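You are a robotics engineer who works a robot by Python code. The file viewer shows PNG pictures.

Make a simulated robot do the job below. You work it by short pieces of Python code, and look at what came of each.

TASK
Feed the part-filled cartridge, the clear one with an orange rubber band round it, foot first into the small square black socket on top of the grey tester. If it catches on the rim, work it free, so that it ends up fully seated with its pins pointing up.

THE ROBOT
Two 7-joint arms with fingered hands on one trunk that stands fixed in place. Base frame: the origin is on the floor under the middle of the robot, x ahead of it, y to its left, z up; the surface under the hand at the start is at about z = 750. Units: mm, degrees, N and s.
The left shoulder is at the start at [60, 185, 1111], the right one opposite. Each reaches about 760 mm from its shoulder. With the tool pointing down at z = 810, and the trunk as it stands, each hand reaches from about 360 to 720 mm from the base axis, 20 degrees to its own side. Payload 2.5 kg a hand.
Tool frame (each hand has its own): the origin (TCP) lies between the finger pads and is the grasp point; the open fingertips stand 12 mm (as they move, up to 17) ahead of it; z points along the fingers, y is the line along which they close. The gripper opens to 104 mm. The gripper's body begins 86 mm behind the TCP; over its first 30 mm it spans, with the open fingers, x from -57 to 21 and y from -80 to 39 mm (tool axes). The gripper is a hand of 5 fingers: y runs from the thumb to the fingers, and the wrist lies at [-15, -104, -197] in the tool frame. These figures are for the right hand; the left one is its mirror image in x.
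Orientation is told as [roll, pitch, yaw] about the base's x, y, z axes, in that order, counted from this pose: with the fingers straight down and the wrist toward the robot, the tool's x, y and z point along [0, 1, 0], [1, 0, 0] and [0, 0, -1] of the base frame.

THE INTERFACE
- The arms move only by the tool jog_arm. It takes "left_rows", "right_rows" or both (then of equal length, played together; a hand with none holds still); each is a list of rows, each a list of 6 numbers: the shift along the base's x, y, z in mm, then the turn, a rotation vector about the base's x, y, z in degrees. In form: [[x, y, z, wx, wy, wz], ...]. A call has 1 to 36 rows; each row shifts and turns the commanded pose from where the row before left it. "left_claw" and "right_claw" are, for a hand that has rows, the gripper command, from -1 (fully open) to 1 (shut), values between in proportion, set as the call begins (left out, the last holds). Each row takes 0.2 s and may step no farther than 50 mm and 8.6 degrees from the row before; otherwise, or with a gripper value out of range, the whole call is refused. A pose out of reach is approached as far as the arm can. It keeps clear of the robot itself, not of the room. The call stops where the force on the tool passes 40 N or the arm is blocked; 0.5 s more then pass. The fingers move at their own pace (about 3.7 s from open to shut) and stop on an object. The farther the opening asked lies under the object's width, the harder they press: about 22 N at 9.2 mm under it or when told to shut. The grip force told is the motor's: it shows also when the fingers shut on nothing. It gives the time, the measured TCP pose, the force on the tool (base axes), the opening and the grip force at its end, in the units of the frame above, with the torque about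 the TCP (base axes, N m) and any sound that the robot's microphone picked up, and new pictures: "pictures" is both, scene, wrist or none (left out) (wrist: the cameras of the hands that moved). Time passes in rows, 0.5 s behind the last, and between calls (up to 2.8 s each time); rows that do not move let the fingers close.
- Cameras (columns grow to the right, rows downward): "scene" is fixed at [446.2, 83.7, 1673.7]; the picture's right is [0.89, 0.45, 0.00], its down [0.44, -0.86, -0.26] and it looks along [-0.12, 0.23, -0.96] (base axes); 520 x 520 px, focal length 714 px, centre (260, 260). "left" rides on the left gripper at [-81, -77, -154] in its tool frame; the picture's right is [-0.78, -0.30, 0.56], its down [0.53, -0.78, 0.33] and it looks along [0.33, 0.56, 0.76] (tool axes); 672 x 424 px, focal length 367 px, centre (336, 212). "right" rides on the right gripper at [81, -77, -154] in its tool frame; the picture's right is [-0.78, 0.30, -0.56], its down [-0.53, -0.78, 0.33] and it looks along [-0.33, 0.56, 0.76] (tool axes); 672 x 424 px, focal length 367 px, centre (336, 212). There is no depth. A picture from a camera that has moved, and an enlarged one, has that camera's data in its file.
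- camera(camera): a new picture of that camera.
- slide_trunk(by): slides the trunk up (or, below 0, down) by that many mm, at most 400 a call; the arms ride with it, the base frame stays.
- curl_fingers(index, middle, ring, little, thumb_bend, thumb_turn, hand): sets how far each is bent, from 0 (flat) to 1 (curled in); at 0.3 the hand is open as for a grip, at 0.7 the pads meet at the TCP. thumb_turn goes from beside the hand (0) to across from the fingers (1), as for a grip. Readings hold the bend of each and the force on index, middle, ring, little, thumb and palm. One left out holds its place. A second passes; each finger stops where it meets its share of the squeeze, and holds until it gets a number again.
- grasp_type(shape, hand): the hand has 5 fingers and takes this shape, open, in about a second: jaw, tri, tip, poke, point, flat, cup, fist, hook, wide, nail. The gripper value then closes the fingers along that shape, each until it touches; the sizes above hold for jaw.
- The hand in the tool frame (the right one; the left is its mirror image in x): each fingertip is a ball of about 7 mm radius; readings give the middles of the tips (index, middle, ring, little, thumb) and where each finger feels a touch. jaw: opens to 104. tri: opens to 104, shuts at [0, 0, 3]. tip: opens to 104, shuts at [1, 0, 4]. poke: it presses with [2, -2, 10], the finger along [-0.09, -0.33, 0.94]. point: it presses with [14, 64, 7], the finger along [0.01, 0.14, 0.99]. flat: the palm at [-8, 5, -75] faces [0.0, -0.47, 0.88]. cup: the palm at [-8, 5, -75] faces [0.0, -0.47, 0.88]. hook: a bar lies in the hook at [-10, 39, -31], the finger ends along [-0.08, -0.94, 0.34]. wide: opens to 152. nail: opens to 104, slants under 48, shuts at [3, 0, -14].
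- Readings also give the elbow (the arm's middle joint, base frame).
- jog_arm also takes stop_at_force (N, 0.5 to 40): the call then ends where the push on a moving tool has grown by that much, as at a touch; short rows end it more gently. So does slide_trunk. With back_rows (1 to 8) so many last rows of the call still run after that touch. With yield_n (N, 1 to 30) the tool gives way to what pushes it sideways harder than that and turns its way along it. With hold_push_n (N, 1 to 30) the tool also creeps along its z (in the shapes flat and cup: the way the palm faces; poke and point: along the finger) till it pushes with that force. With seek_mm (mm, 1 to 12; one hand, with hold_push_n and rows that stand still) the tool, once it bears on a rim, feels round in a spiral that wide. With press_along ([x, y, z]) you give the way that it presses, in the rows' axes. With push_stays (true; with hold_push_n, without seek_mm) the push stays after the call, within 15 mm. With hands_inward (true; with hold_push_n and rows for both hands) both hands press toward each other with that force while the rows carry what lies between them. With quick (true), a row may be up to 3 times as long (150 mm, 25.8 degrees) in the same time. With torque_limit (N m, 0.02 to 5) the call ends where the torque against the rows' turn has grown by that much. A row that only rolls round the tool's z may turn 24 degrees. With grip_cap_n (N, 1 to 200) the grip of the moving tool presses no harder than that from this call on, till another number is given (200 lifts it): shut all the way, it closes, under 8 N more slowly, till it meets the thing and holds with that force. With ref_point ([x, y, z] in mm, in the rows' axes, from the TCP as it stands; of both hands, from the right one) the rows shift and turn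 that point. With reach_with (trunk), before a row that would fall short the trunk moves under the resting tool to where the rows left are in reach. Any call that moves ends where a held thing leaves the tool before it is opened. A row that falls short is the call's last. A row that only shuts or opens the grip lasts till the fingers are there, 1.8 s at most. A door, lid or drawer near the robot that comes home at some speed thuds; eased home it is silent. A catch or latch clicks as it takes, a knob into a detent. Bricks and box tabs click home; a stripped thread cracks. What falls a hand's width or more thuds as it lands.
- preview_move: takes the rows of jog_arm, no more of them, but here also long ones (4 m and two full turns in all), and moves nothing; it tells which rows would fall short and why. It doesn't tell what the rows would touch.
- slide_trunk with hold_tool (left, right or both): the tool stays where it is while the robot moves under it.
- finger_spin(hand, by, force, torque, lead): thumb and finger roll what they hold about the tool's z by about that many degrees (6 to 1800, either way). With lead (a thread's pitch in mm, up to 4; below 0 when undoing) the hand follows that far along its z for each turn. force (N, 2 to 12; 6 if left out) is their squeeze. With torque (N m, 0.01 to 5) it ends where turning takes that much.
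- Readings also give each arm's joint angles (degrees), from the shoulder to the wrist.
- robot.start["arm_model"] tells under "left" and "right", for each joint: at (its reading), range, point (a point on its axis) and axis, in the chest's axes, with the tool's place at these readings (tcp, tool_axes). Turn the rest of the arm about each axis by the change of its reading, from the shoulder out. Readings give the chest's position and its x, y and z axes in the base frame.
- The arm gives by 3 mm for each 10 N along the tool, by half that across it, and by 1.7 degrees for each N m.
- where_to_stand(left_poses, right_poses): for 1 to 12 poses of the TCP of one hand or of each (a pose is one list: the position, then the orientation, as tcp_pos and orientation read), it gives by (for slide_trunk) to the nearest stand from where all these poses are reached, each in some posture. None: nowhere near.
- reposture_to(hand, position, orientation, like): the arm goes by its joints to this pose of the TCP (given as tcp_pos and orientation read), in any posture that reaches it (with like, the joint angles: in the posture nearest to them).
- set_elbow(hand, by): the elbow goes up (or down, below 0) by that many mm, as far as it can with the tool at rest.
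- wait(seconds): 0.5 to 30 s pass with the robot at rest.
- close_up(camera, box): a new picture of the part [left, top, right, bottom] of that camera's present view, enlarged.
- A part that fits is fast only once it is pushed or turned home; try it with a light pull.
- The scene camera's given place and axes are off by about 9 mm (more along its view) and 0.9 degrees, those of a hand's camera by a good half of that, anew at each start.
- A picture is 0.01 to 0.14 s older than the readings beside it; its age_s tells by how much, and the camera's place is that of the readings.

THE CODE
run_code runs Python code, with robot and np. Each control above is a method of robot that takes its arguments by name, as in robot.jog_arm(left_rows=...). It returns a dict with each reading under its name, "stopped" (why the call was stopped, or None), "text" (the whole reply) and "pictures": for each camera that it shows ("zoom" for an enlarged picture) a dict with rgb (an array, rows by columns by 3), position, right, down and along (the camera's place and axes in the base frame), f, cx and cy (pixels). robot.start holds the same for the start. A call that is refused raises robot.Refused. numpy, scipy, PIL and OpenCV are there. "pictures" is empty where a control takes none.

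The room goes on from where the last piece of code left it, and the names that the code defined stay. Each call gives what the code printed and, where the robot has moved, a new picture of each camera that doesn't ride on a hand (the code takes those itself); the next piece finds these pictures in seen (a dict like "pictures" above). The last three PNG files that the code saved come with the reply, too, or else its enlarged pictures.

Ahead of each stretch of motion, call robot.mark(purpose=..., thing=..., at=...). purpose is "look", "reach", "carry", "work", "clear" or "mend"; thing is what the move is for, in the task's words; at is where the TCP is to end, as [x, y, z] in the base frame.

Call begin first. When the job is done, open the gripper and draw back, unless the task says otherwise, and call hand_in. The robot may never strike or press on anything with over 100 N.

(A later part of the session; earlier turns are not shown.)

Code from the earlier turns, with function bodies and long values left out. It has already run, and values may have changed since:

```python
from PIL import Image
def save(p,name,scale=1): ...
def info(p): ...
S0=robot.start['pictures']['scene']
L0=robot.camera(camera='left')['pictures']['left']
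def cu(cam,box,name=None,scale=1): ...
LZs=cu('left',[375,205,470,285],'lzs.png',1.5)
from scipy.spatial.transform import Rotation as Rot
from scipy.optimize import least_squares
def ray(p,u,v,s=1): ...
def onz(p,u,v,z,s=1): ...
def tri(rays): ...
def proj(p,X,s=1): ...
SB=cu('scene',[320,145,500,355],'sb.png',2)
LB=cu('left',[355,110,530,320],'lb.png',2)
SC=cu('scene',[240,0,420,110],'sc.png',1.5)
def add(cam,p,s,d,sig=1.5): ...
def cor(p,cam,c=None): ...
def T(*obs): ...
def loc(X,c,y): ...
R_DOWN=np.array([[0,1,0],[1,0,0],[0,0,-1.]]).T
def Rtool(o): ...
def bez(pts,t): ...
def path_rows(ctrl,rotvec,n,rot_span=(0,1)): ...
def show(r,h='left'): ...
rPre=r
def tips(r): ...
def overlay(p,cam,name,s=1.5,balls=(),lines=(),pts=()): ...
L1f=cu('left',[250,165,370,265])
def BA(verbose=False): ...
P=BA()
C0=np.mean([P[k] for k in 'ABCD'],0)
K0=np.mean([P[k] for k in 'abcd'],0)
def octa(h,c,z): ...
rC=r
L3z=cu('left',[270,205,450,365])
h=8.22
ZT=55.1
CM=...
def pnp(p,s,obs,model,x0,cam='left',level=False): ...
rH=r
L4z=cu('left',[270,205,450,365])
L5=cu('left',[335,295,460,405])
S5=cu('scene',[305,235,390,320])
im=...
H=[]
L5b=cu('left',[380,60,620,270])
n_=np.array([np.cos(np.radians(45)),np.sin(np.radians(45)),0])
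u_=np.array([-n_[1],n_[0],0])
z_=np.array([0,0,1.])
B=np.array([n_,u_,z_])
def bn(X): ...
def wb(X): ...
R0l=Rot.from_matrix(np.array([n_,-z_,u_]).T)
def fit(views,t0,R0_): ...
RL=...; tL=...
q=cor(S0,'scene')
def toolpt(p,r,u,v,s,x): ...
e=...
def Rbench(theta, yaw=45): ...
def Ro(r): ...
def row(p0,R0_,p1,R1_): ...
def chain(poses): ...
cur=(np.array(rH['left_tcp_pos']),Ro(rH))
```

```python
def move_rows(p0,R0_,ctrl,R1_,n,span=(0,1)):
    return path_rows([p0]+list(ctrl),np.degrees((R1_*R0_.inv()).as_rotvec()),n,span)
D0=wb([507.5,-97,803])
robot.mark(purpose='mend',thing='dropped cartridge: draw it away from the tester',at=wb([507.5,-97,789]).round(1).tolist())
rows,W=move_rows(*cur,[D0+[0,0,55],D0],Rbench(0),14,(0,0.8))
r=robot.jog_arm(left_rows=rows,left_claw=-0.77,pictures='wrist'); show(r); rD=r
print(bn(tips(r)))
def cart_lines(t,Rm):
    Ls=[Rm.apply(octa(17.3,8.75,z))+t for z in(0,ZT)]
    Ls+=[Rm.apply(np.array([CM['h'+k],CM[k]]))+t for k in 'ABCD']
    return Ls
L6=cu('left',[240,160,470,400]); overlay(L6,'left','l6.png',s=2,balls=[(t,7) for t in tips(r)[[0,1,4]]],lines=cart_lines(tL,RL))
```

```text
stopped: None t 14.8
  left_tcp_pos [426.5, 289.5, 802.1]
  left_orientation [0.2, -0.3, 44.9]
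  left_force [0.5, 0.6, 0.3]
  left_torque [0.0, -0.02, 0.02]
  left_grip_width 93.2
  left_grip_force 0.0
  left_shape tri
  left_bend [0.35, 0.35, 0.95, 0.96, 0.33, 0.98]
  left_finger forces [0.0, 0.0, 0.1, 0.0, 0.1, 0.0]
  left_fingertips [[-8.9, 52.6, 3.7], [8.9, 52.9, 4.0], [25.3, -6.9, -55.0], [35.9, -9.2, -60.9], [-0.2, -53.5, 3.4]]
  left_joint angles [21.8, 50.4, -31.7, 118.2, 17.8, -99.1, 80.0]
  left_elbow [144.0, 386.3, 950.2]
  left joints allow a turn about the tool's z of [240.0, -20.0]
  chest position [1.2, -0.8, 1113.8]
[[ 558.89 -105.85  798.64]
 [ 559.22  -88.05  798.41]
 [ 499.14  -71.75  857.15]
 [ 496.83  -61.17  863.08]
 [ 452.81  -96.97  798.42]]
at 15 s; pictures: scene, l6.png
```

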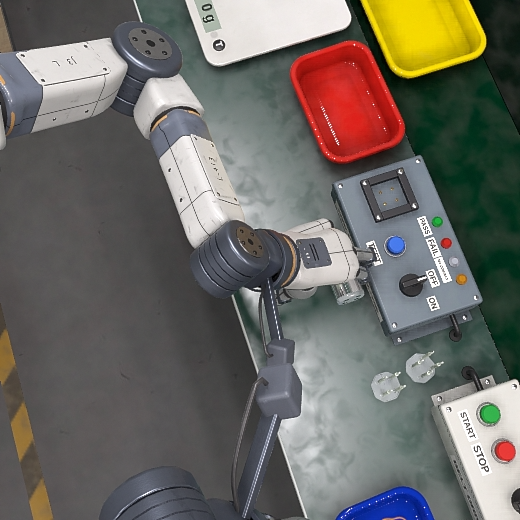

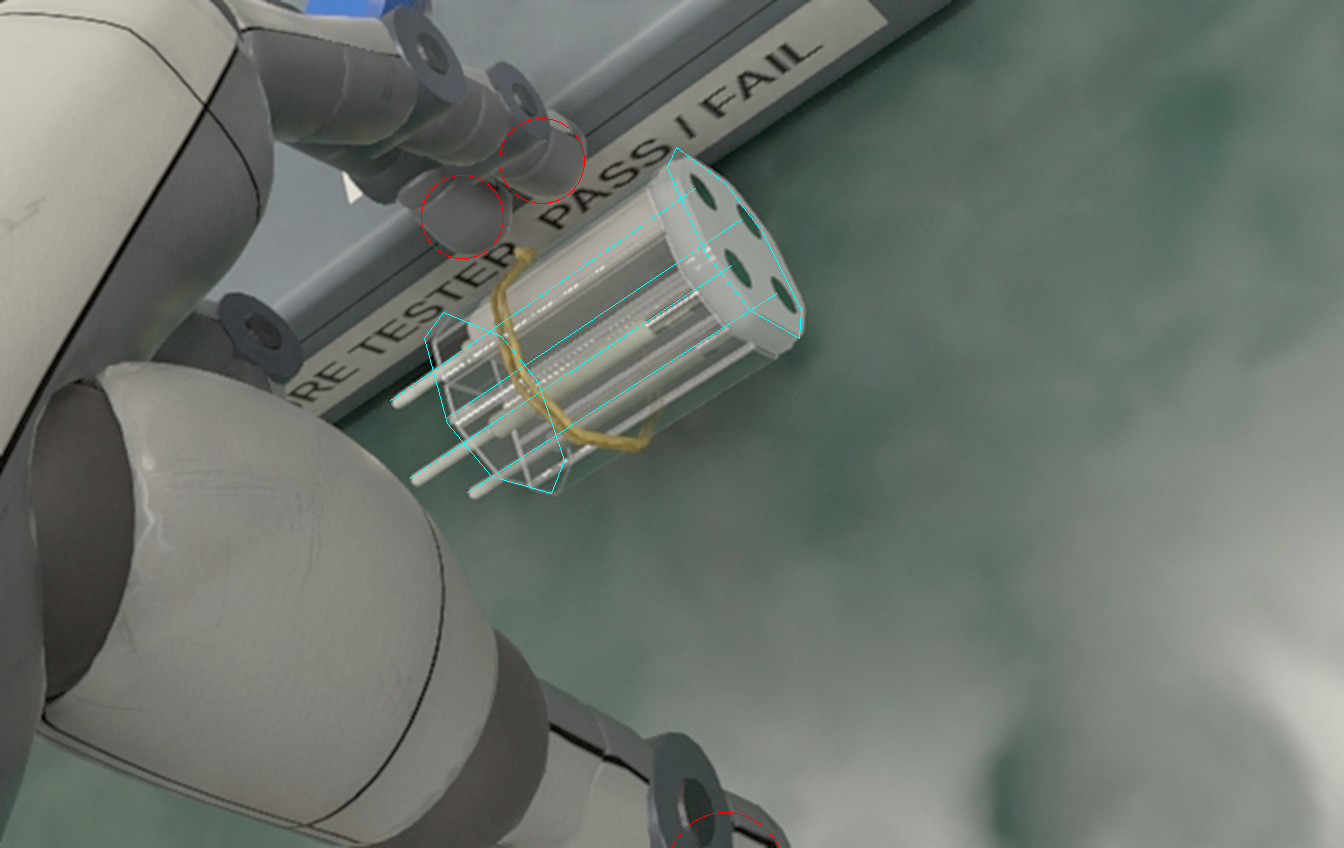

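```python
def br(n=0,u=0,z=0): return np.r_[wb([n,u,z]),0,0,0].round(3).tolist()
rows=[br(1,0,-3.5),br(0.8,0,-2.5),br(0.2,0,-1.6),br(z=-1.3),br(z=-1.2),br(z=-1.1),br(z=-1),br(z=-0.8)]
r=robot.jog_arm(left_rows=rows,stop_at_force=2.0,pictures='wrist'); show(r); rD2=r
print(bn(tips(r)))
L7=cu('left',[280,180,440,320]); overlay(L7,'left','l7.png',s=2,balls=[(t,7) for t in tips(r)[[0,1,4]]],lines=cart_lines(tL,RL))
```

```text
stopped: stopped in row 5 (left hand): the force on the tool changed by as much as was asked; the commanded pose now lies on the row's line, as far along as the tool got t 16.3
  left_tcp_pos [427.5, 290.4, 795.4]
  left_orientation [0.2, -0.3, 44.9]
  left_force [-0.2, -1.6, 0.1]
  left_torque [0.03, -0.03, 0.01]
  left_grip_width 92.6
  left_grip_force 0.0
  left_shape tri
  left_bend [0.35, 0.35, 0.95, 0.96, 0.33, 0.98]
  left_finger forces [0.0, 1.1, 0.1, 0.0, 0.0, 0.0]
  left_fingertips [[-8.9, 52.6, 3.7], [9.5, 51.6, 4.1], [25.3, -6.9, -55.0], [35.9, -9.2, -60.9], [-0.2, -53.5, 3.4]]
  left_touch [None, [8.2, 62.3, 1.0], None, None, None]
  left_joint angles [21.1, 50.3, -31.9, 117.3, 17.2, -97.8, 80.1]
  left_elbow [141.6, 386.2, 951.4]
  left joints allow a turn about the tool's z of [240.0, -90.0]
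  chest position [1.1, -0.9, 1113.8]
[[ 560.24 -105.92  791.94]
 [ 559.27  -87.52  791.6 ]
 [ 500.49  -71.82  850.45]
 [ 498.17  -61.24  856.38]
 [ 454.15  -97.04  791.72]]
at 16 s; pictures: scene, l7.png
```

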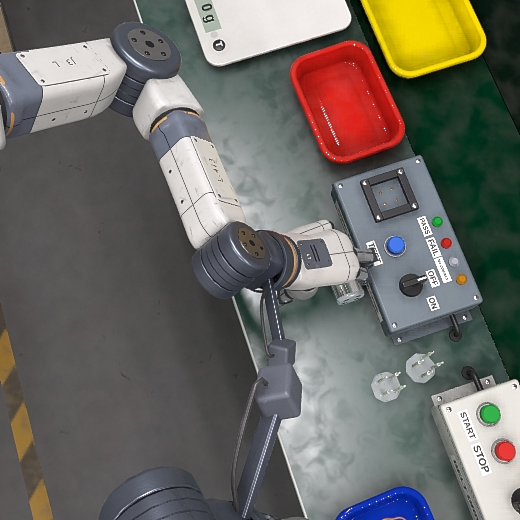

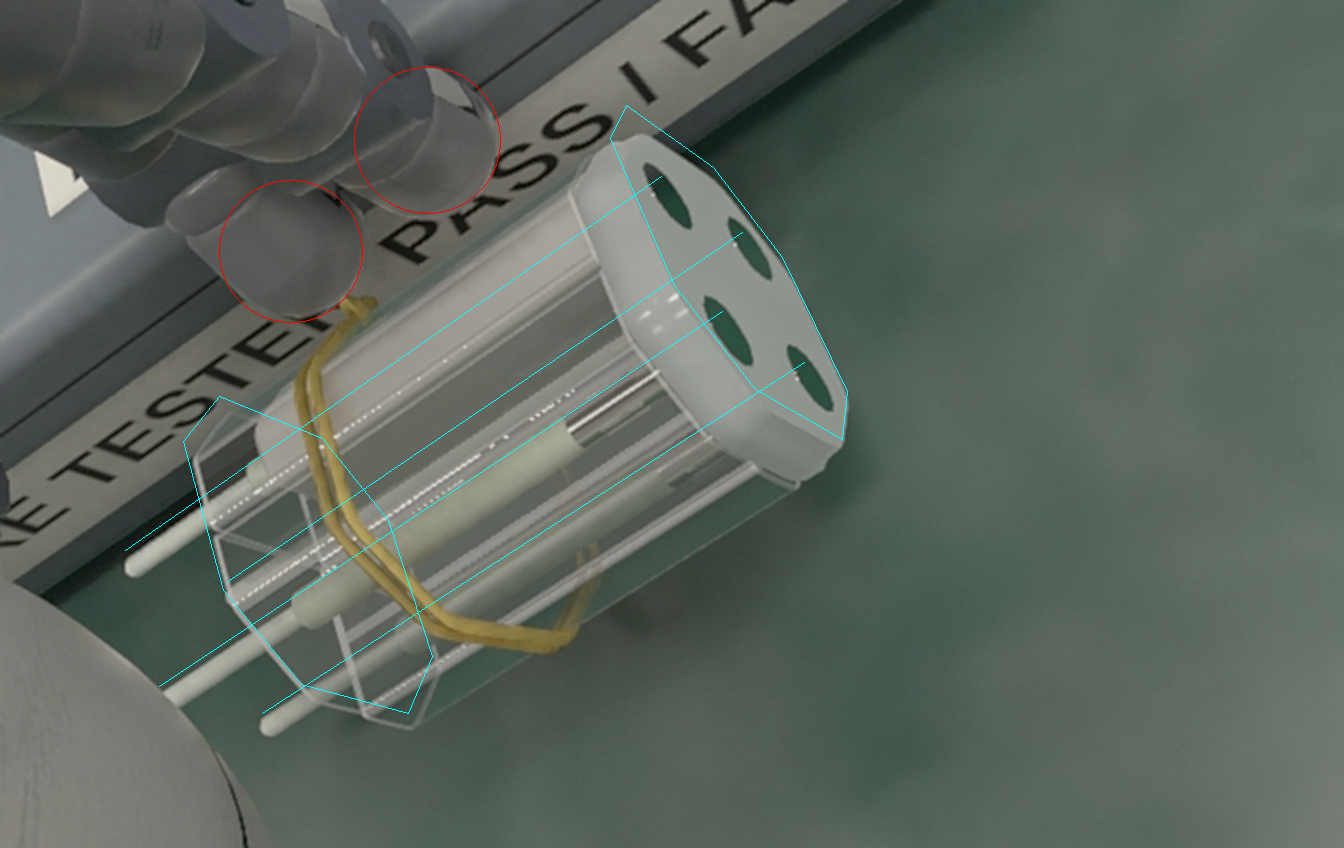

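```python
rows=[br(-1.1,0,-0.8),br(-0.2,0,-1.3),br(z=-1.3),br(z=-1.2),br(z=-1.0),br(z=-0.8)]
r=robot.jog_arm(left_rows=rows,stop_at_force=3.0,pictures='wrist'); show(r); rD3=r
print(bn(tips(r)))
L8=cu('left',[280,180,440,320]); overlay(L8,'left','l8.png',s=2,balls=[(t,7) for t in tips(r)[[0,1,4]]],lines=cart_lines(tL,RL))
```

```text
stopped: stopped in row 5 (left hand): the force on the tool changed by as much as was asked; the commanded pose now lies on the row's line, as far along as the tool got t 17.8
  left_tcp_pos [426.8, 290.2, 794.3]
  left_orientation [0.2, -0.4, 44.9]
  left_force [-1.2, -0.4, 0.2]
  left_torque [0.02, -0.05, 0.0]
  left_grip_width 93.4
  left_grip_force 0.0
  left_shape tri
  left_bend [0.35, 0.34, 0.95, 0.96, 0.33, 0.98]
  left_finger forces [0.0, 1.8, 0.1, 0.0, 0.0, 0.0]
  left_fingertips [[-8.9, 52.6, 3.7], [9.0, 52.9, 4.6], [25.3, -6.9, -55.0], [35.9, -9.2, -60.9], [-0.2, -53.5, 3.4]]
  left_touch [None, [9.1, 63.3, 0.1], None, None, None]
  left_joint angles [20.8, 50.2, -32.1, 117.5, 16.7, -97.7, 80.3]
  left_elbow [139.7, 385.4, 948.5]
  left joints allow a turn about the tool's z of [240.0, -90.0]
  chest position [1.1, -0.9, 1113.7]
[[ 559.6  -105.57  790.94]
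 [ 559.94  -87.67  790.1 ]
 [ 499.75  -71.47  849.34]
 [ 497.43  -60.89  855.26]
 [ 453.52  -96.69  790.53]]
at 18 s; pictures: scene, l8.png
```

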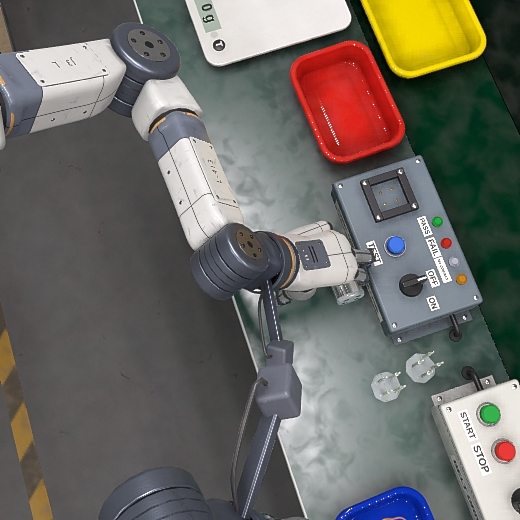

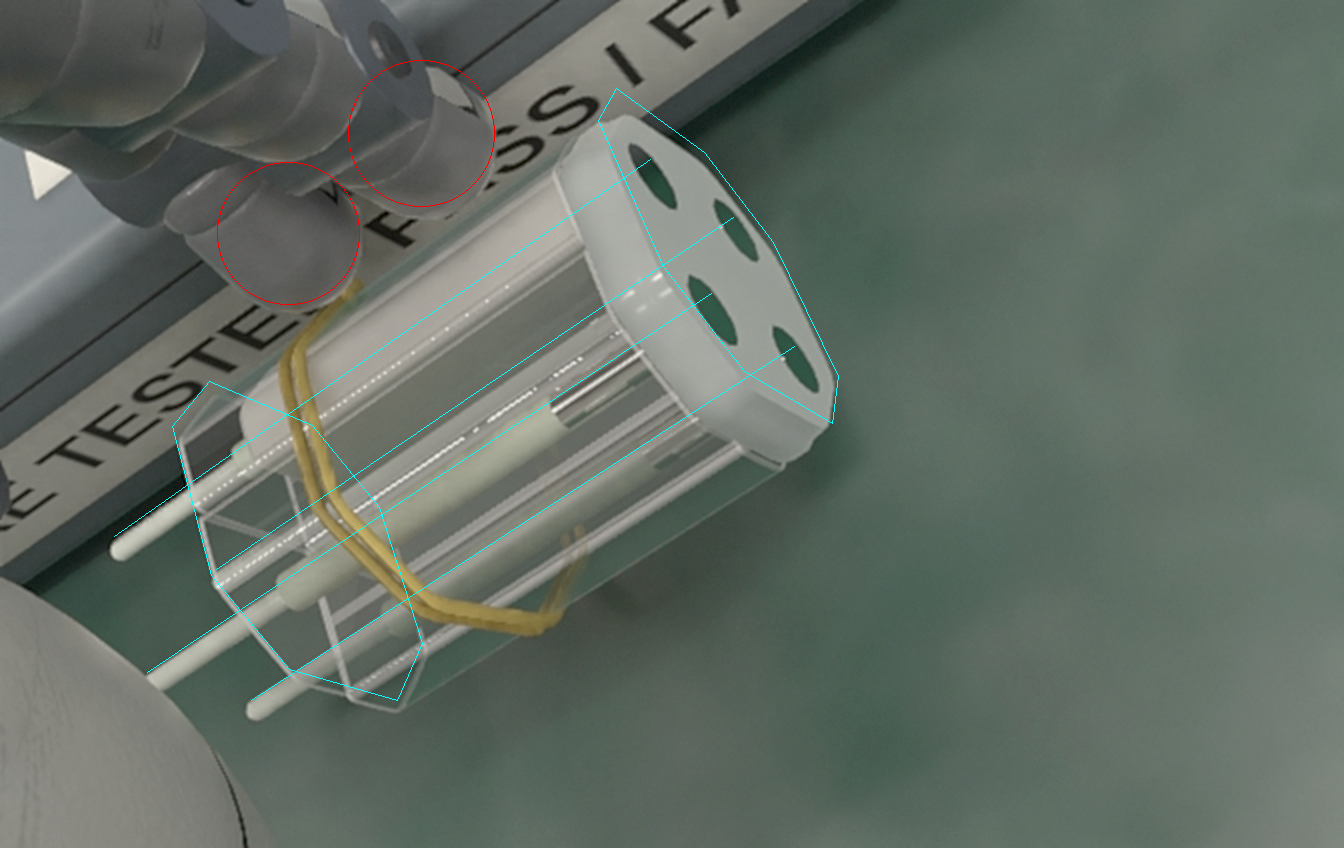

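```python
robot.mark(purpose='mend',thing='dropped cartridge: draw it away from the tester',at=wb([465,-97,791.5]).round(1).tolist())
rows=[br(-1.8,0,-0.8),br(-1.2,0,-1.5),br(-2.5,0,-0.4),br(-3.5),br(-3.5)]
r=robot.jog_arm(left_rows=rows,stop_at_force=7.0,pictures='wrist'); show(r); rD4=r
print(bn(tips(r)))
L9=cu('left',[280,180,440,320]); overlay(L9,'left','l9.png',s=2,balls=[(t,7) for t in tips(r)[[0,1,4]]],lines=cart_lines(tL,RL))
```

```text
stopped: None t 19.3
  left_tcp_pos [420.3, 281.5, 793.0]
  left_orientation [0.0, -0.7, 45.0]
  left_force [2.0, 0.2, 3.8]
  left_torque [0.1, -0.13, 0.01]
  left_grip_width 93.4
  left_grip_force 0.0
  left_shape tri
  left_bend [0.34, 0.34, 0.95, 0.96, 0.33, 0.98]
  left_finger forces [1.8, 1.6, 0.1, 0.0, 0.0, 0.0]
  left_fingertips [[-8.4, 53.8, 4.2], [8.9, 54.0, 4.0], [25.3, -6.9, -55.0], [35.9, -9.2, -60.9], [-0.2, -53.5, 3.4]]
  left_touch [[-9.6, 51.1, 7.8], [8.5, 51.0, 8.0], None, None, None]
  left_joint angles [19.8, 49.8, -32.7, 119.6, 15.4, -99.1, 81.8]
  left_elbow [137.8, 381.2, 948.7]
  left joints allow a turn about the tool's z of [240.0, -20.0]
  chest position [1.1, -0.9, 1113.8]
[[ 550.09 -106.55  789.46]
 [ 550.29  -89.25  789.66]
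 [ 488.68  -72.85  847.91]
 [ 486.3   -62.25  853.78]
 [ 442.79  -98.35  788.95]]
at 19 s; pictures: scene, l9.png
```

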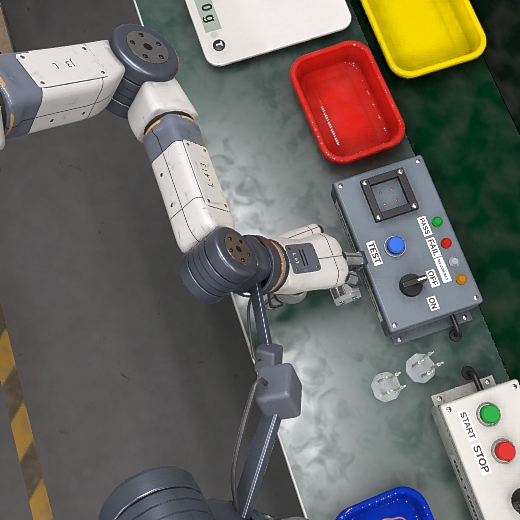

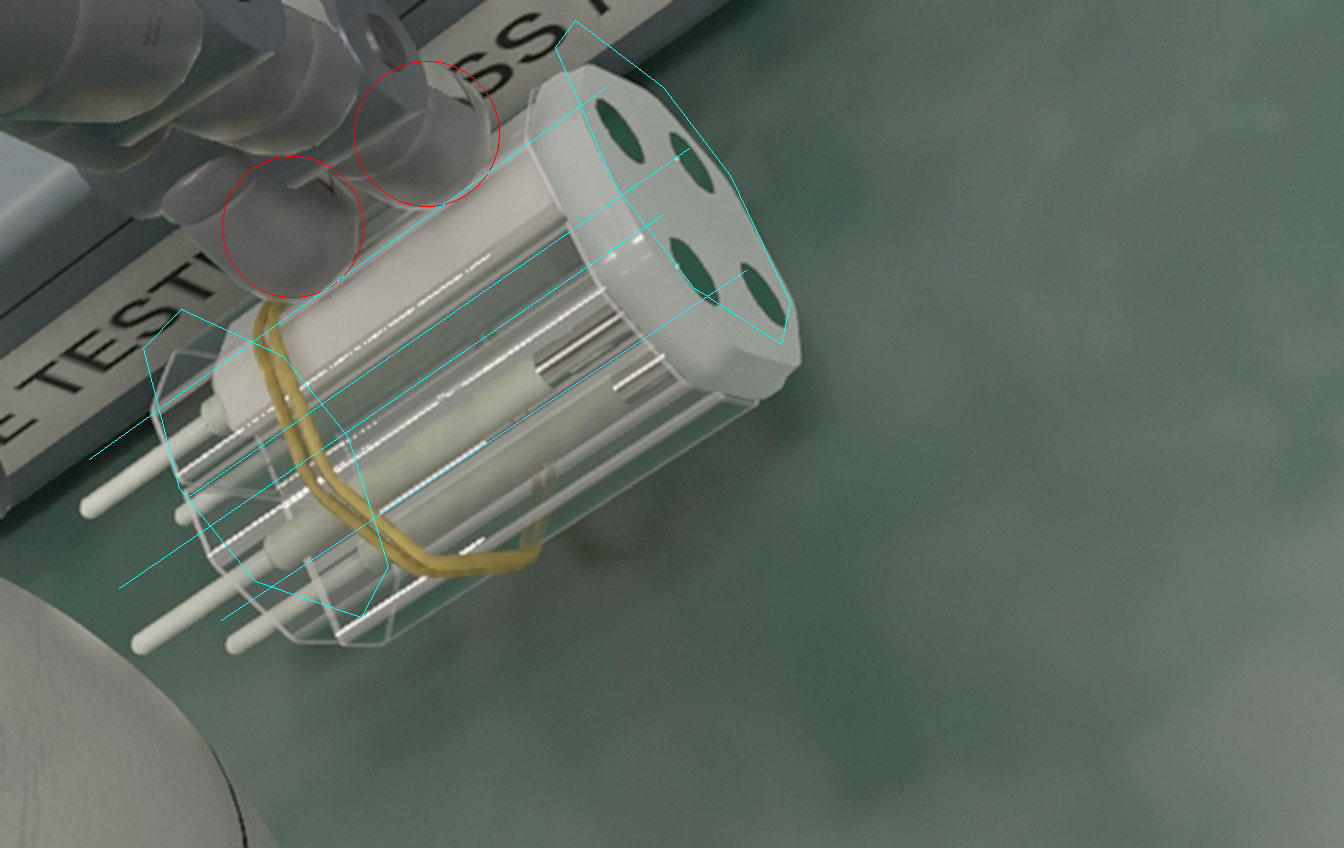

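```python
def rep(t,Rm,e): print('foot',bn(t),'rot vs flat (n,u,z)',bn(np.degrees((Rm*R0l.inv()).as_rotvec())),'rms',round(e,2))
rep(*fit([('left',L8,2,{'hD':(653,177),'hB':(736,230),'hC':(713,311),'hA':(796,360),'D':(123,548),'A':(259,707)})],tL,RL))
rep(*fit([('left',L7,2,{'hD':(668,197),'hB':(750,249),'hC':(729,331),'hA':(810,379),'D':(137,565),'A':(273,724)})],tL,RL))
rep(*fit([('left',L9,2,{'hD':(620,131),'hB':(691,163),'hC':(695,271),'hA':(763,295),'D':(92,507),'B':(185,515),'C':(144,643),'A':(237,643)})],tL,RL))
rep(tL,RL,0)
S9=cu('scene',[305,245,390,330]); overlay(S9,'scene','s9.png',s=2,lines=cart_lines(tL,RL))
```

```text
foot [ 543.15 -119.78  766.84] rot vs flat (n,u,z) [ 0.16 -0.52  0.63] rms 0.57
foot [ 542.76 -119.98  766.52] rot vs flat (n,u,z) [ 0.28 -0.3   0.75] rms 0.54
foot [ 539.14 -120.89  768.57] rot vs flat (n,u,z) [  0.64 -12.15   0.95] rms 0.52
foot [ 543.59 -120.86  768.66] rot vs flat (n,u,z) [0.61 0.16 0.97] rms 0
at 19 s; pictures: s9.png
```

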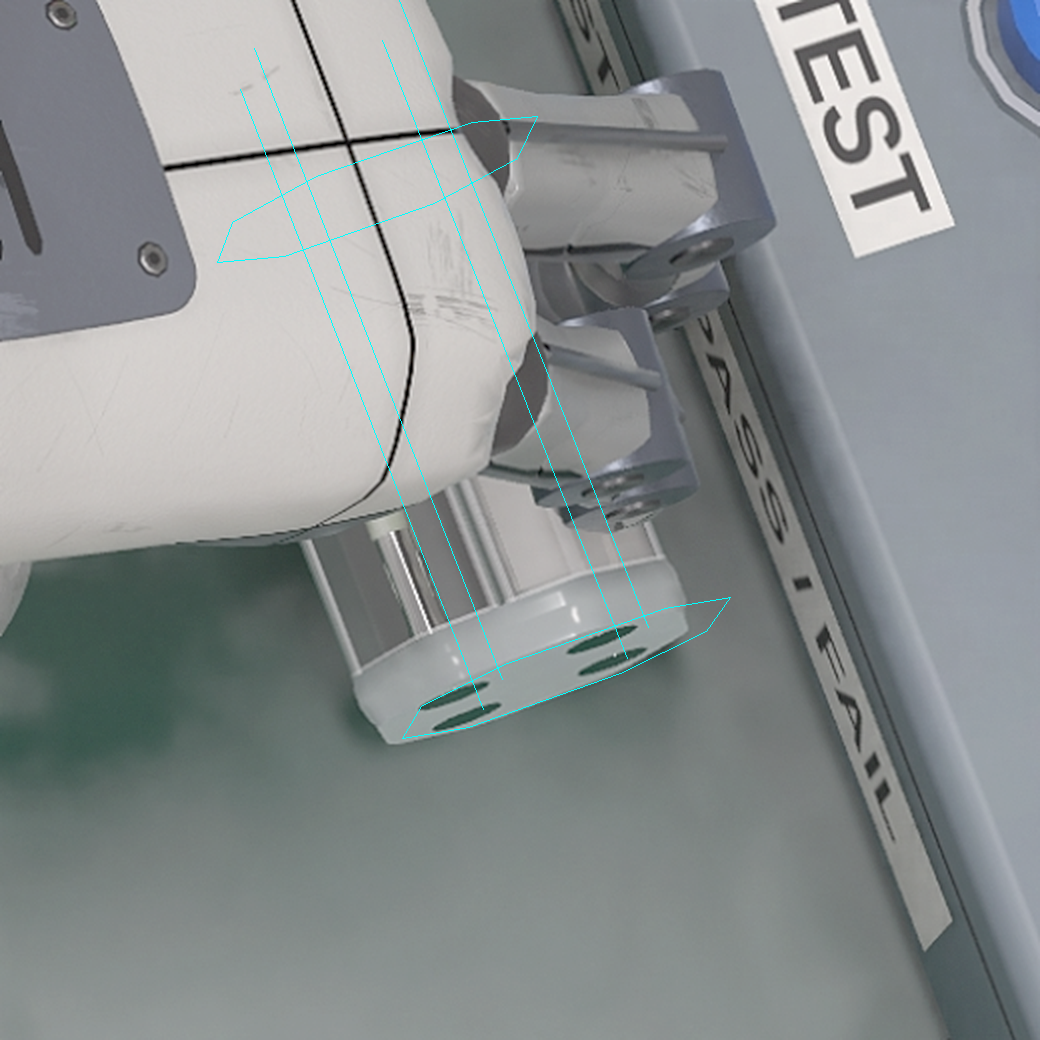

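```python
robot.mark(purpose='mend',thing='dropped cartridge: roll it away from the tester',at=wb([445,-97,792]).round(1).tolist())
rows=[br(-4,0,0.5),br(-5,0,0.4),br(-5),br(-5,0,-0.3),br(-5,0,-0.3),br(-5,0,-0.3),br(-5,0,-0.3),br(-5,0,-0.3),br(-4.5),br(-3.5),br(-2.5),br(-1.5)]
r=robot.jog_arm(left_rows=rows,stop_at_force=8.0,pictures='wrist'); show(r); rD5=r
print(bn(tips(r)))
tL2=wb([513,-120.5,767]); R0l2=Rot.from_rotvec(-np.pi/2*u_)*R0l
L10=cu('left',[270,160,430,300]); overlay(L10,'left','l10.png',s=2,balls=[(t,7) for t in tips(r)[[0,1,4]]],lines=cart_lines(tL2,R0l2))
S10=cu('scene',[280,250,365,335]); overlay(S10,'scene','s10.png',s=2,lines=cart_lines(tL2,R0l2))
```

```text
stopped: stopped in row 9 (left hand): the force on the tool changed by as much as was asked; the commanded pose now lies on the row's line, as far along as the tool got t 21.6
  left_tcp_pos [397.5, 259.2, 797.3]
  left_orientation [-0.3, -1.8, 45.2]
  left_force [-0.2, -0.6, 2.5]
  left_torque [0.09, -0.03, 0.0]
  left_grip_width 93.2
  left_grip_force 0.1
  left_shape tri
  left_bend [0.35, 0.37, 0.95, 0.96, 0.33, 0.98]
  left_finger forces [0.0, 2.4, 0.0, 0.0, 0.0, 0.1]
  left_fingertips [[-8.9, 52.5, 4.4], [8.9, 50.4, 4.7], [25.3, -6.9, -55.0], [35.9, -9.2, -60.9], [-0.2, -53.5, 3.4]]
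  left_touch [None, [12.5, 52.0, 12.9], None, None, None]
  left_joint angles [18.1, 48.0, -34.9, 126.3, 11.4, -105.0, 85.2]
  left_elbow [136.7, 377.4, 938.5]
  left joints allow a turn about the tool's z of [260.0, -10.0]
  chest position [1.0, -0.9, 1113.7]
[[ 517.   -106.53  794.6 ]
 [ 514.85  -88.74  794.14]
 [ 455.65  -72.24  851.92]
 [ 453.13  -61.61  857.69]
 [ 410.99  -98.2   792.22]]
at 22 s; pictures: scene, l10.png, s10.png
```

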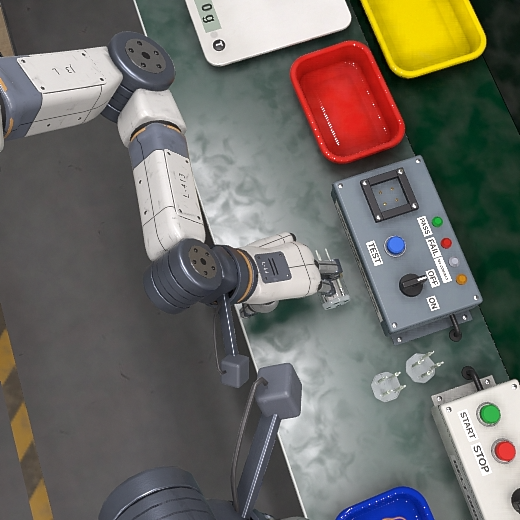

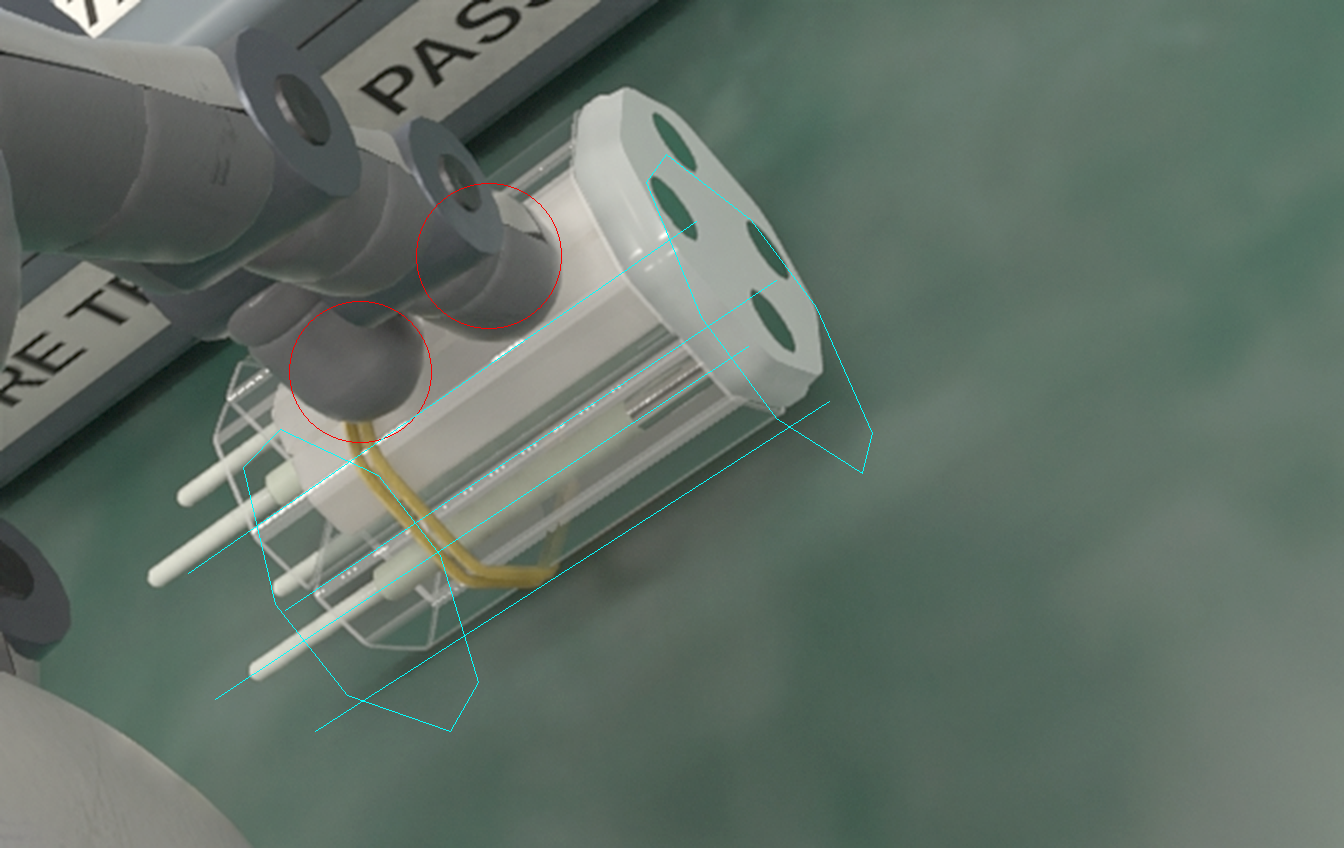

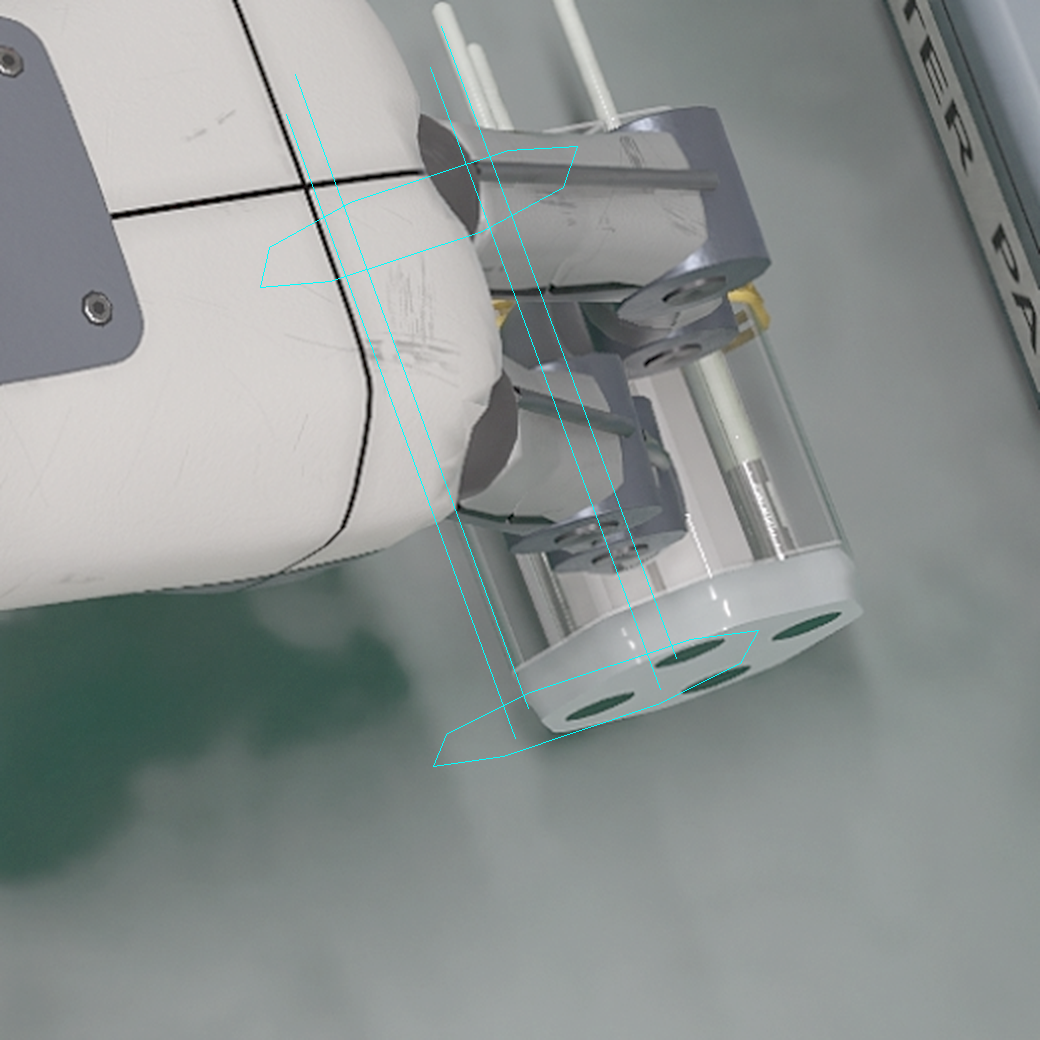

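```python
t_,R_,e=fit([('left',L10,2,{'hD':(674,208),'hB':(674,142),'hC':(773,321),'hA':(768,250),'D':(159,575),'B':(187,495),'C':(261,669),'A':(282,587)})],tL2,Rot.from_rotvec(-1*u_)*R0l); rep(t_,R_,e)
rows=[br(-3,0,-0.4),br(-4,0,-0.7),br(-4,0,-0.9),br(-3.5,0,-0.7),br(-2.5,0,-0.2)]
r=robot.jog_arm(left_rows=rows,stop_at_force=8.0,pictures='wrist'); show(r); rD6=r
print(bn(tips(r)))
L11=cu('left',[270,150,430,290]); overlay(L11,'left','l11.png',s=2,balls=[(t,7) for t in tips(r)[[0,1,4]]],lines=cart_lines(tL2,R0l2))
S11=cu('scene',[280,240,365,325]); overlay(S11,'scene','s11.png',s=2,lines=cart_lines(tL2,R0l2))
```

```text
foot [ 523.13 -120.66  769.08] rot vs flat (n,u,z) [  0.87 -59.37   0.7 ] rms 0.57
stopped: None t 23.7
  left_tcp_pos [384.5, 246.6, 794.2]
  left_orientation [-0.3, -1.4, 45.2]
  left_force [0.4, -0.7, 0.5]
  left_torque [0.02, -0.04, -0.01]
  left_grip_width 93.3
  left_grip_force 0.1
  left_shape tri
  left_bend [0.35, 0.35, 0.95, 0.96, 0.33, 0.98]
  left_finger forces [0.1, 0.0, 0.0, 0.1, 0.0, 0.0]
  left_fingertips [[-8.9, 52.5, 4.4], [8.9, 52.8, 3.6], [25.3, -6.9, -55.0], [35.9, -9.2, -60.9], [-0.2, -53.5, 3.4]]
  left_joint angles [16.8, 47.0, -36.2, 128.6, 9.6, -106.9, 86.7]
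  left_elbow [129.3, 376.0, 933.9]
  left joints allow a turn about the tool's z of [270.0, -10.0]
  chest position [1.2, -0.8, 1113.8]
[[ 498.88 -106.25  791.13]
 [ 499.1   -88.44  791.84]
 [ 437.93  -71.95  848.88]
 [ 435.45  -61.33  854.67]
 [ 392.86  -97.91  789.49]]
at 24 s; pictures: scene, l11.png, s11.png
```

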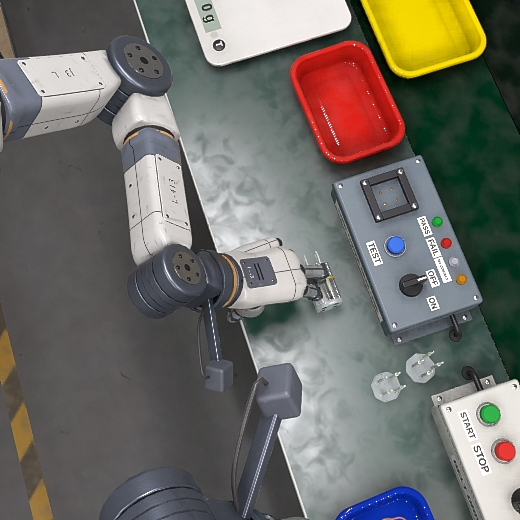

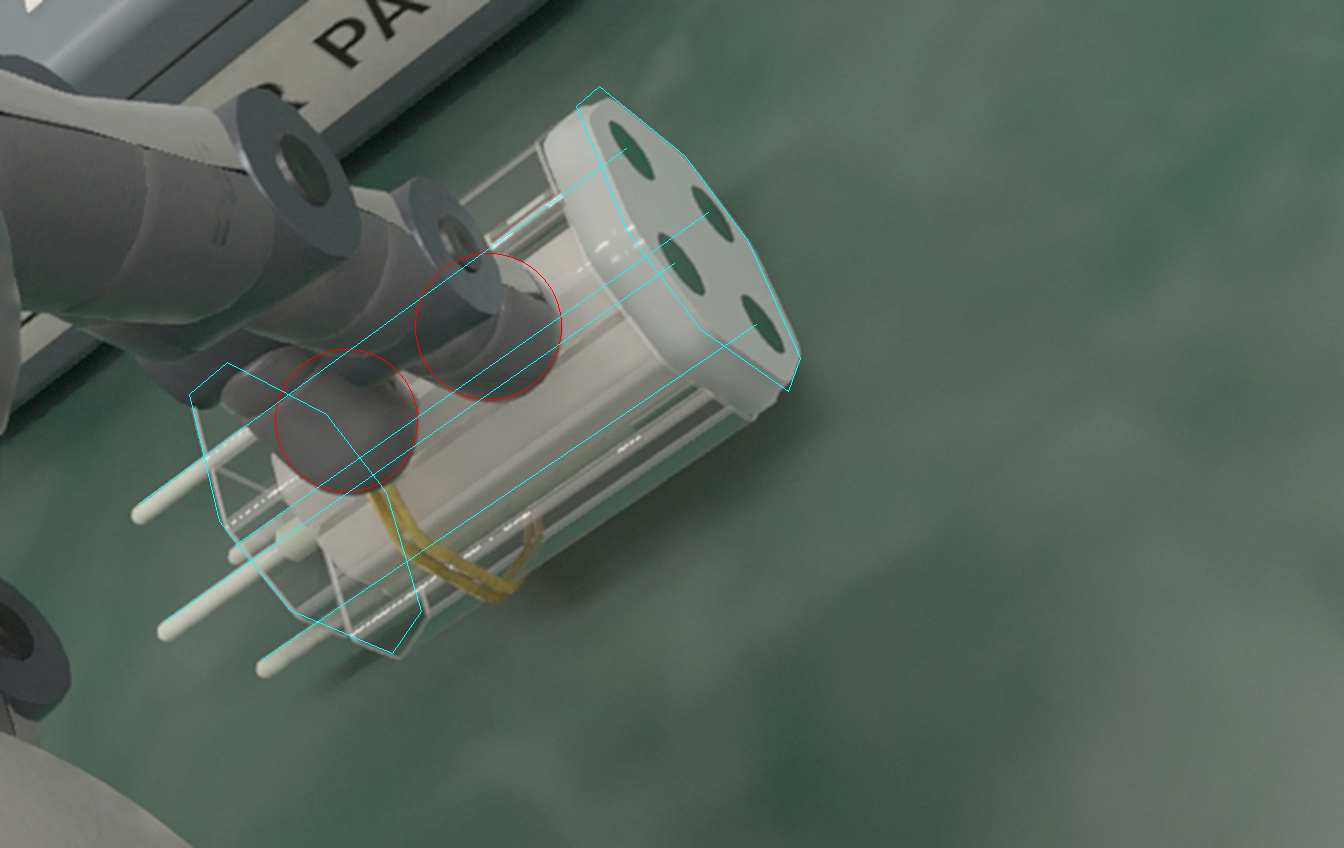

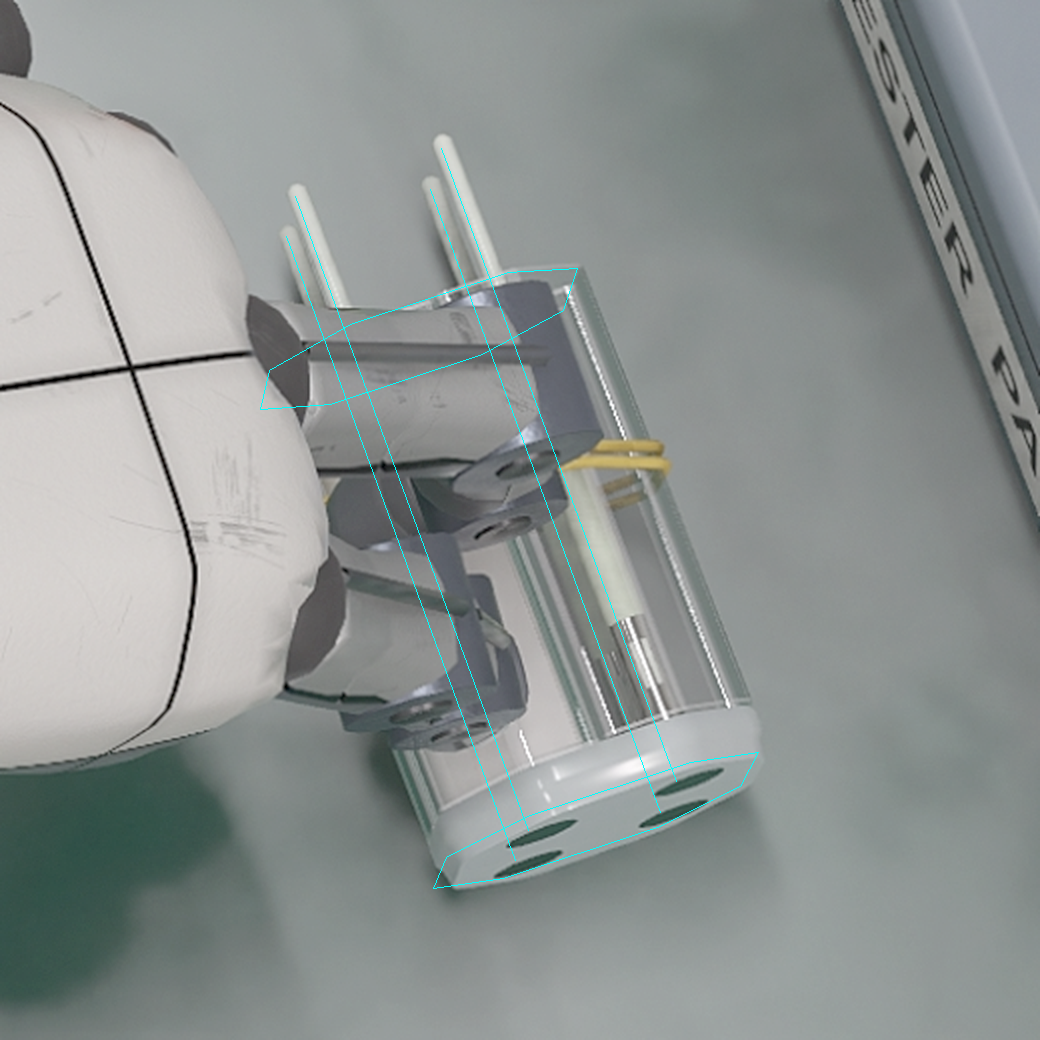

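```python
tL3,RL3,e=fit([('left',L11,2,{'hB':(632,150),'hA':(713,214),'hD':(682,264),'hC':(763,324),'B':(142,514),'A':(237,553),'D':(169,629),'C':(266,667)})],tL2,R0l2); rep(tL3,RL3,e)
cur=(np.array(rD6['left_tcp_pos']),Ro(rD6))
yawL=45+bn(np.degrees((RL3*R0l2.inv()).as_rotvec()))[2]; print(yawL)
RG2=Rbench(-25,yawL); M=RG2.as_matrix()@R_DOWN
gc=tL3+RL3.apply([0,0,32]); G2=gc-3.4*M[:,2]+0.3*M[:,1]; print(bn(gc),bn(G2))
rows,W=move_rows(*cur,[cur[0]+wb([0,0,22]),G2+wb([0,0,55]),G2+wb([0,0,45]),G2],RG2,15,(0.05,0.7)); print(bn(W))
print(robot.preview_move(left_rows=rows)['text'])
robot.mark(purpose='mend',thing='dropped cartridge: grip it anew',at=G2.round(1).tolist())
r=robot.jog_arm(left_rows=rows,left_claw=0.0,pictures='wrist'); show(r); rG2=r
print(bn(tips(r)))
L12=cu('left',[260,210,440,350]); overlay(L12,'left','l12.png',s=2,balls=[(t,7) for t in tips(r)[[0,1,4]]],lines=cart_lines(tL3,RL3))
```

```text
foot [ 512.6  -120.99  766.84] rot vs flat (n,u,z) [  1.09 -90.23   0.39] rms 0.75
45.94459636688359
[512.08 -88.99 767.09] [512.35 -87.55 770.17]
[[446.26 -97.51 794.2 ]
 [446.33 -97.5  795.4 ]
 [447.36 -97.34 798.78]
 [450.81 -96.82 803.33]
 [456.99 -95.89 807.8 ]
 [465.39 -94.63 811.59]
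 [475.43 -93.11 814.31]
 [486.5  -91.45 815.39]
 [497.7  -89.76 813.64]
 [506.62 -88.42 807.19]
 [510.71 -87.8  797.6 ]
 [511.97 -87.61 788.38]
 [512.29 -87.56 780.69]
 [512.35 -87.55 774.93]
 [512.35 -87.55 771.37]
 [512.35 -87.55 770.17]]
every row is in reach
left fingertips at the last pose, as now bent (base frame): [[468.0, 331.0, 770.0], [456.0, 343.0, 763.0], [386.0, 327.0, 809.0], [376.0, 334.0, 810.0], [387.0, 260.0, 767.0]]
stopped: None t 27.1
  left_tcp_pos [423.6, 299.5, 771.2]
  left_orientation [-25.1, -0.9, 46.0]
  left_force [-1.9, -4.3, 4.8]
  left_torque [0.35, -0.17, 0.07]
  left_grip_width 50.9
  left_grip_force 0.0
  left_shape tri
  left_bend [0.5, 0.51, 0.95, 0.96, 0.5, 1.0]
  left_finger forces [0.1, 6.0, 0.0, 0.0, 0.1, 0.0]
  left_fingertips [[-9.0, 33.6, 4.0], [8.7, 30.7, 3.8], [25.3, -6.9, -55.0], [37.1, -8.1, -61.8], [0.2, -33.8, 3.2]]
  left_touch [None, [8.7, 61.0, -27.8], None, None, None]
  left_joint angles [-10.9, 59.5, -12.3, 120.8, 14.2, -60.4, 98.1]
  left_elbow [53.4, 414.4, 971.7]
  left joints allow a turn about the tool's z of [350.0, -110.0]
  chest position [0.7, -1.3, 1113.9]
[[545.07 -97.01 771.92]
 [542.   -80.95 764.55]
 [502.99 -41.65 810.16]
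 [501.54 -28.1  811.29]
 [477.59 -89.52 767.69]]
at 27 s; pictures: scene, l12.png
```

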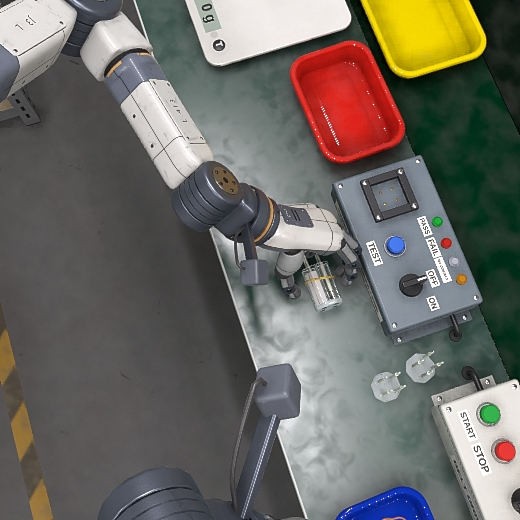

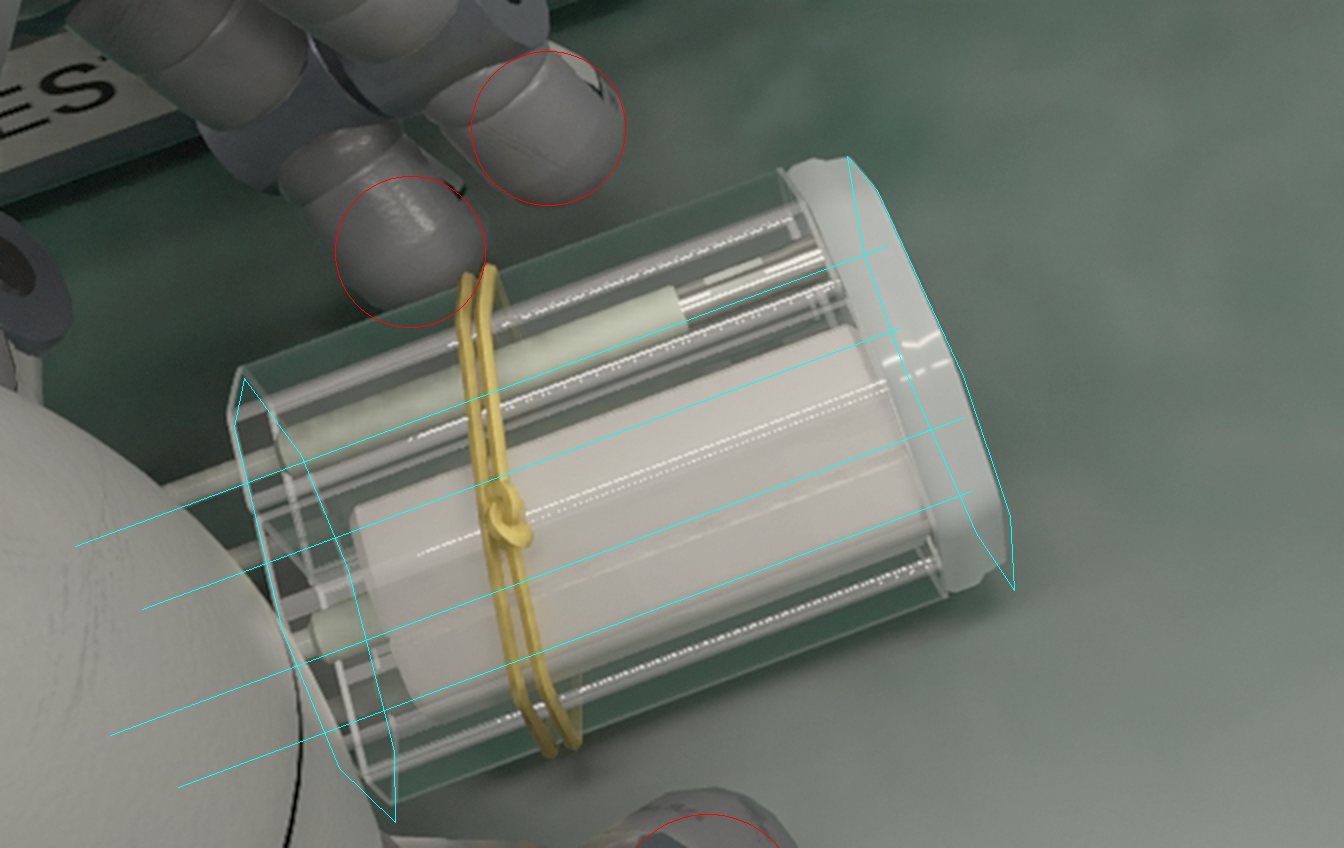

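```python
r=robot.jog_arm(left_rows=[br(-0.7)]+[br()]*4,left_claw=0.48,grip_cap_n=13,pictures='wrist'); show(r); rC2=r
print(bn(tips(r)))
L13=cu('left',[260,210,440,350]); overlay(L13,'left','l13.png',s=2,balls=[(t,7) for t in tips(r)[[0,1,4]]],lines=cart_lines(tL3,RL3))
S13=cu('scene',[280,240,365,325]); overlay(S13,'scene','s13.png',s=2,lines=cart_lines(tL3,RL3))
```

```text
stopped: None t 28.8
  left_tcp_pos [423.9, 299.9, 771.0]
  left_orientation [-25.0, -0.2, 46.2]
  left_force [0.7, 0.6, 0.3]
  left_mean force [0.17, -0.04, -0.03]
  left_torque [0.0, -0.02, 0.01]
  left_grip_width 33.5
  left_grip_force 12.8
  left_shape tri
  left_bend [0.58, 0.58, 1.0, 1.0, 0.57, 1.0]
  left_finger forces [5.5, 5.6, 0.1, 0.1, 11.1, 0.1]
  left_fingertips [[-8.0, 22.8, 4.4], [9.5, 22.9, 3.0], [24.9, -6.3, -63.7], [36.3, -5.9, -69.6], [-0.1, -22.9, 1.3]]
  left_touch [[-8.0, 18.7, 4.8], [9.4, 17.7, 3.2], None, None, [0.2, -17.1, 3.2]]
  left_joint angles [-10.5, 59.6, -12.4, 120.4, 15.2, -60.3, 97.8]
  left_elbow [51.5, 417.9, 972.2]
  left joints allow a turn about the tool's z of [350.0, -110.0]
  chest position [1.2, -0.8, 1113.9]
[[534.79 -96.31 770.47]
 [534.57 -79.86 764.35]
 [504.3  -38.34 818.19]
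 [504.43 -25.51 818.72]
 [488.93 -88.8  769.78]]
at 29 s; pictures: scene, l13.png, s13.png
```

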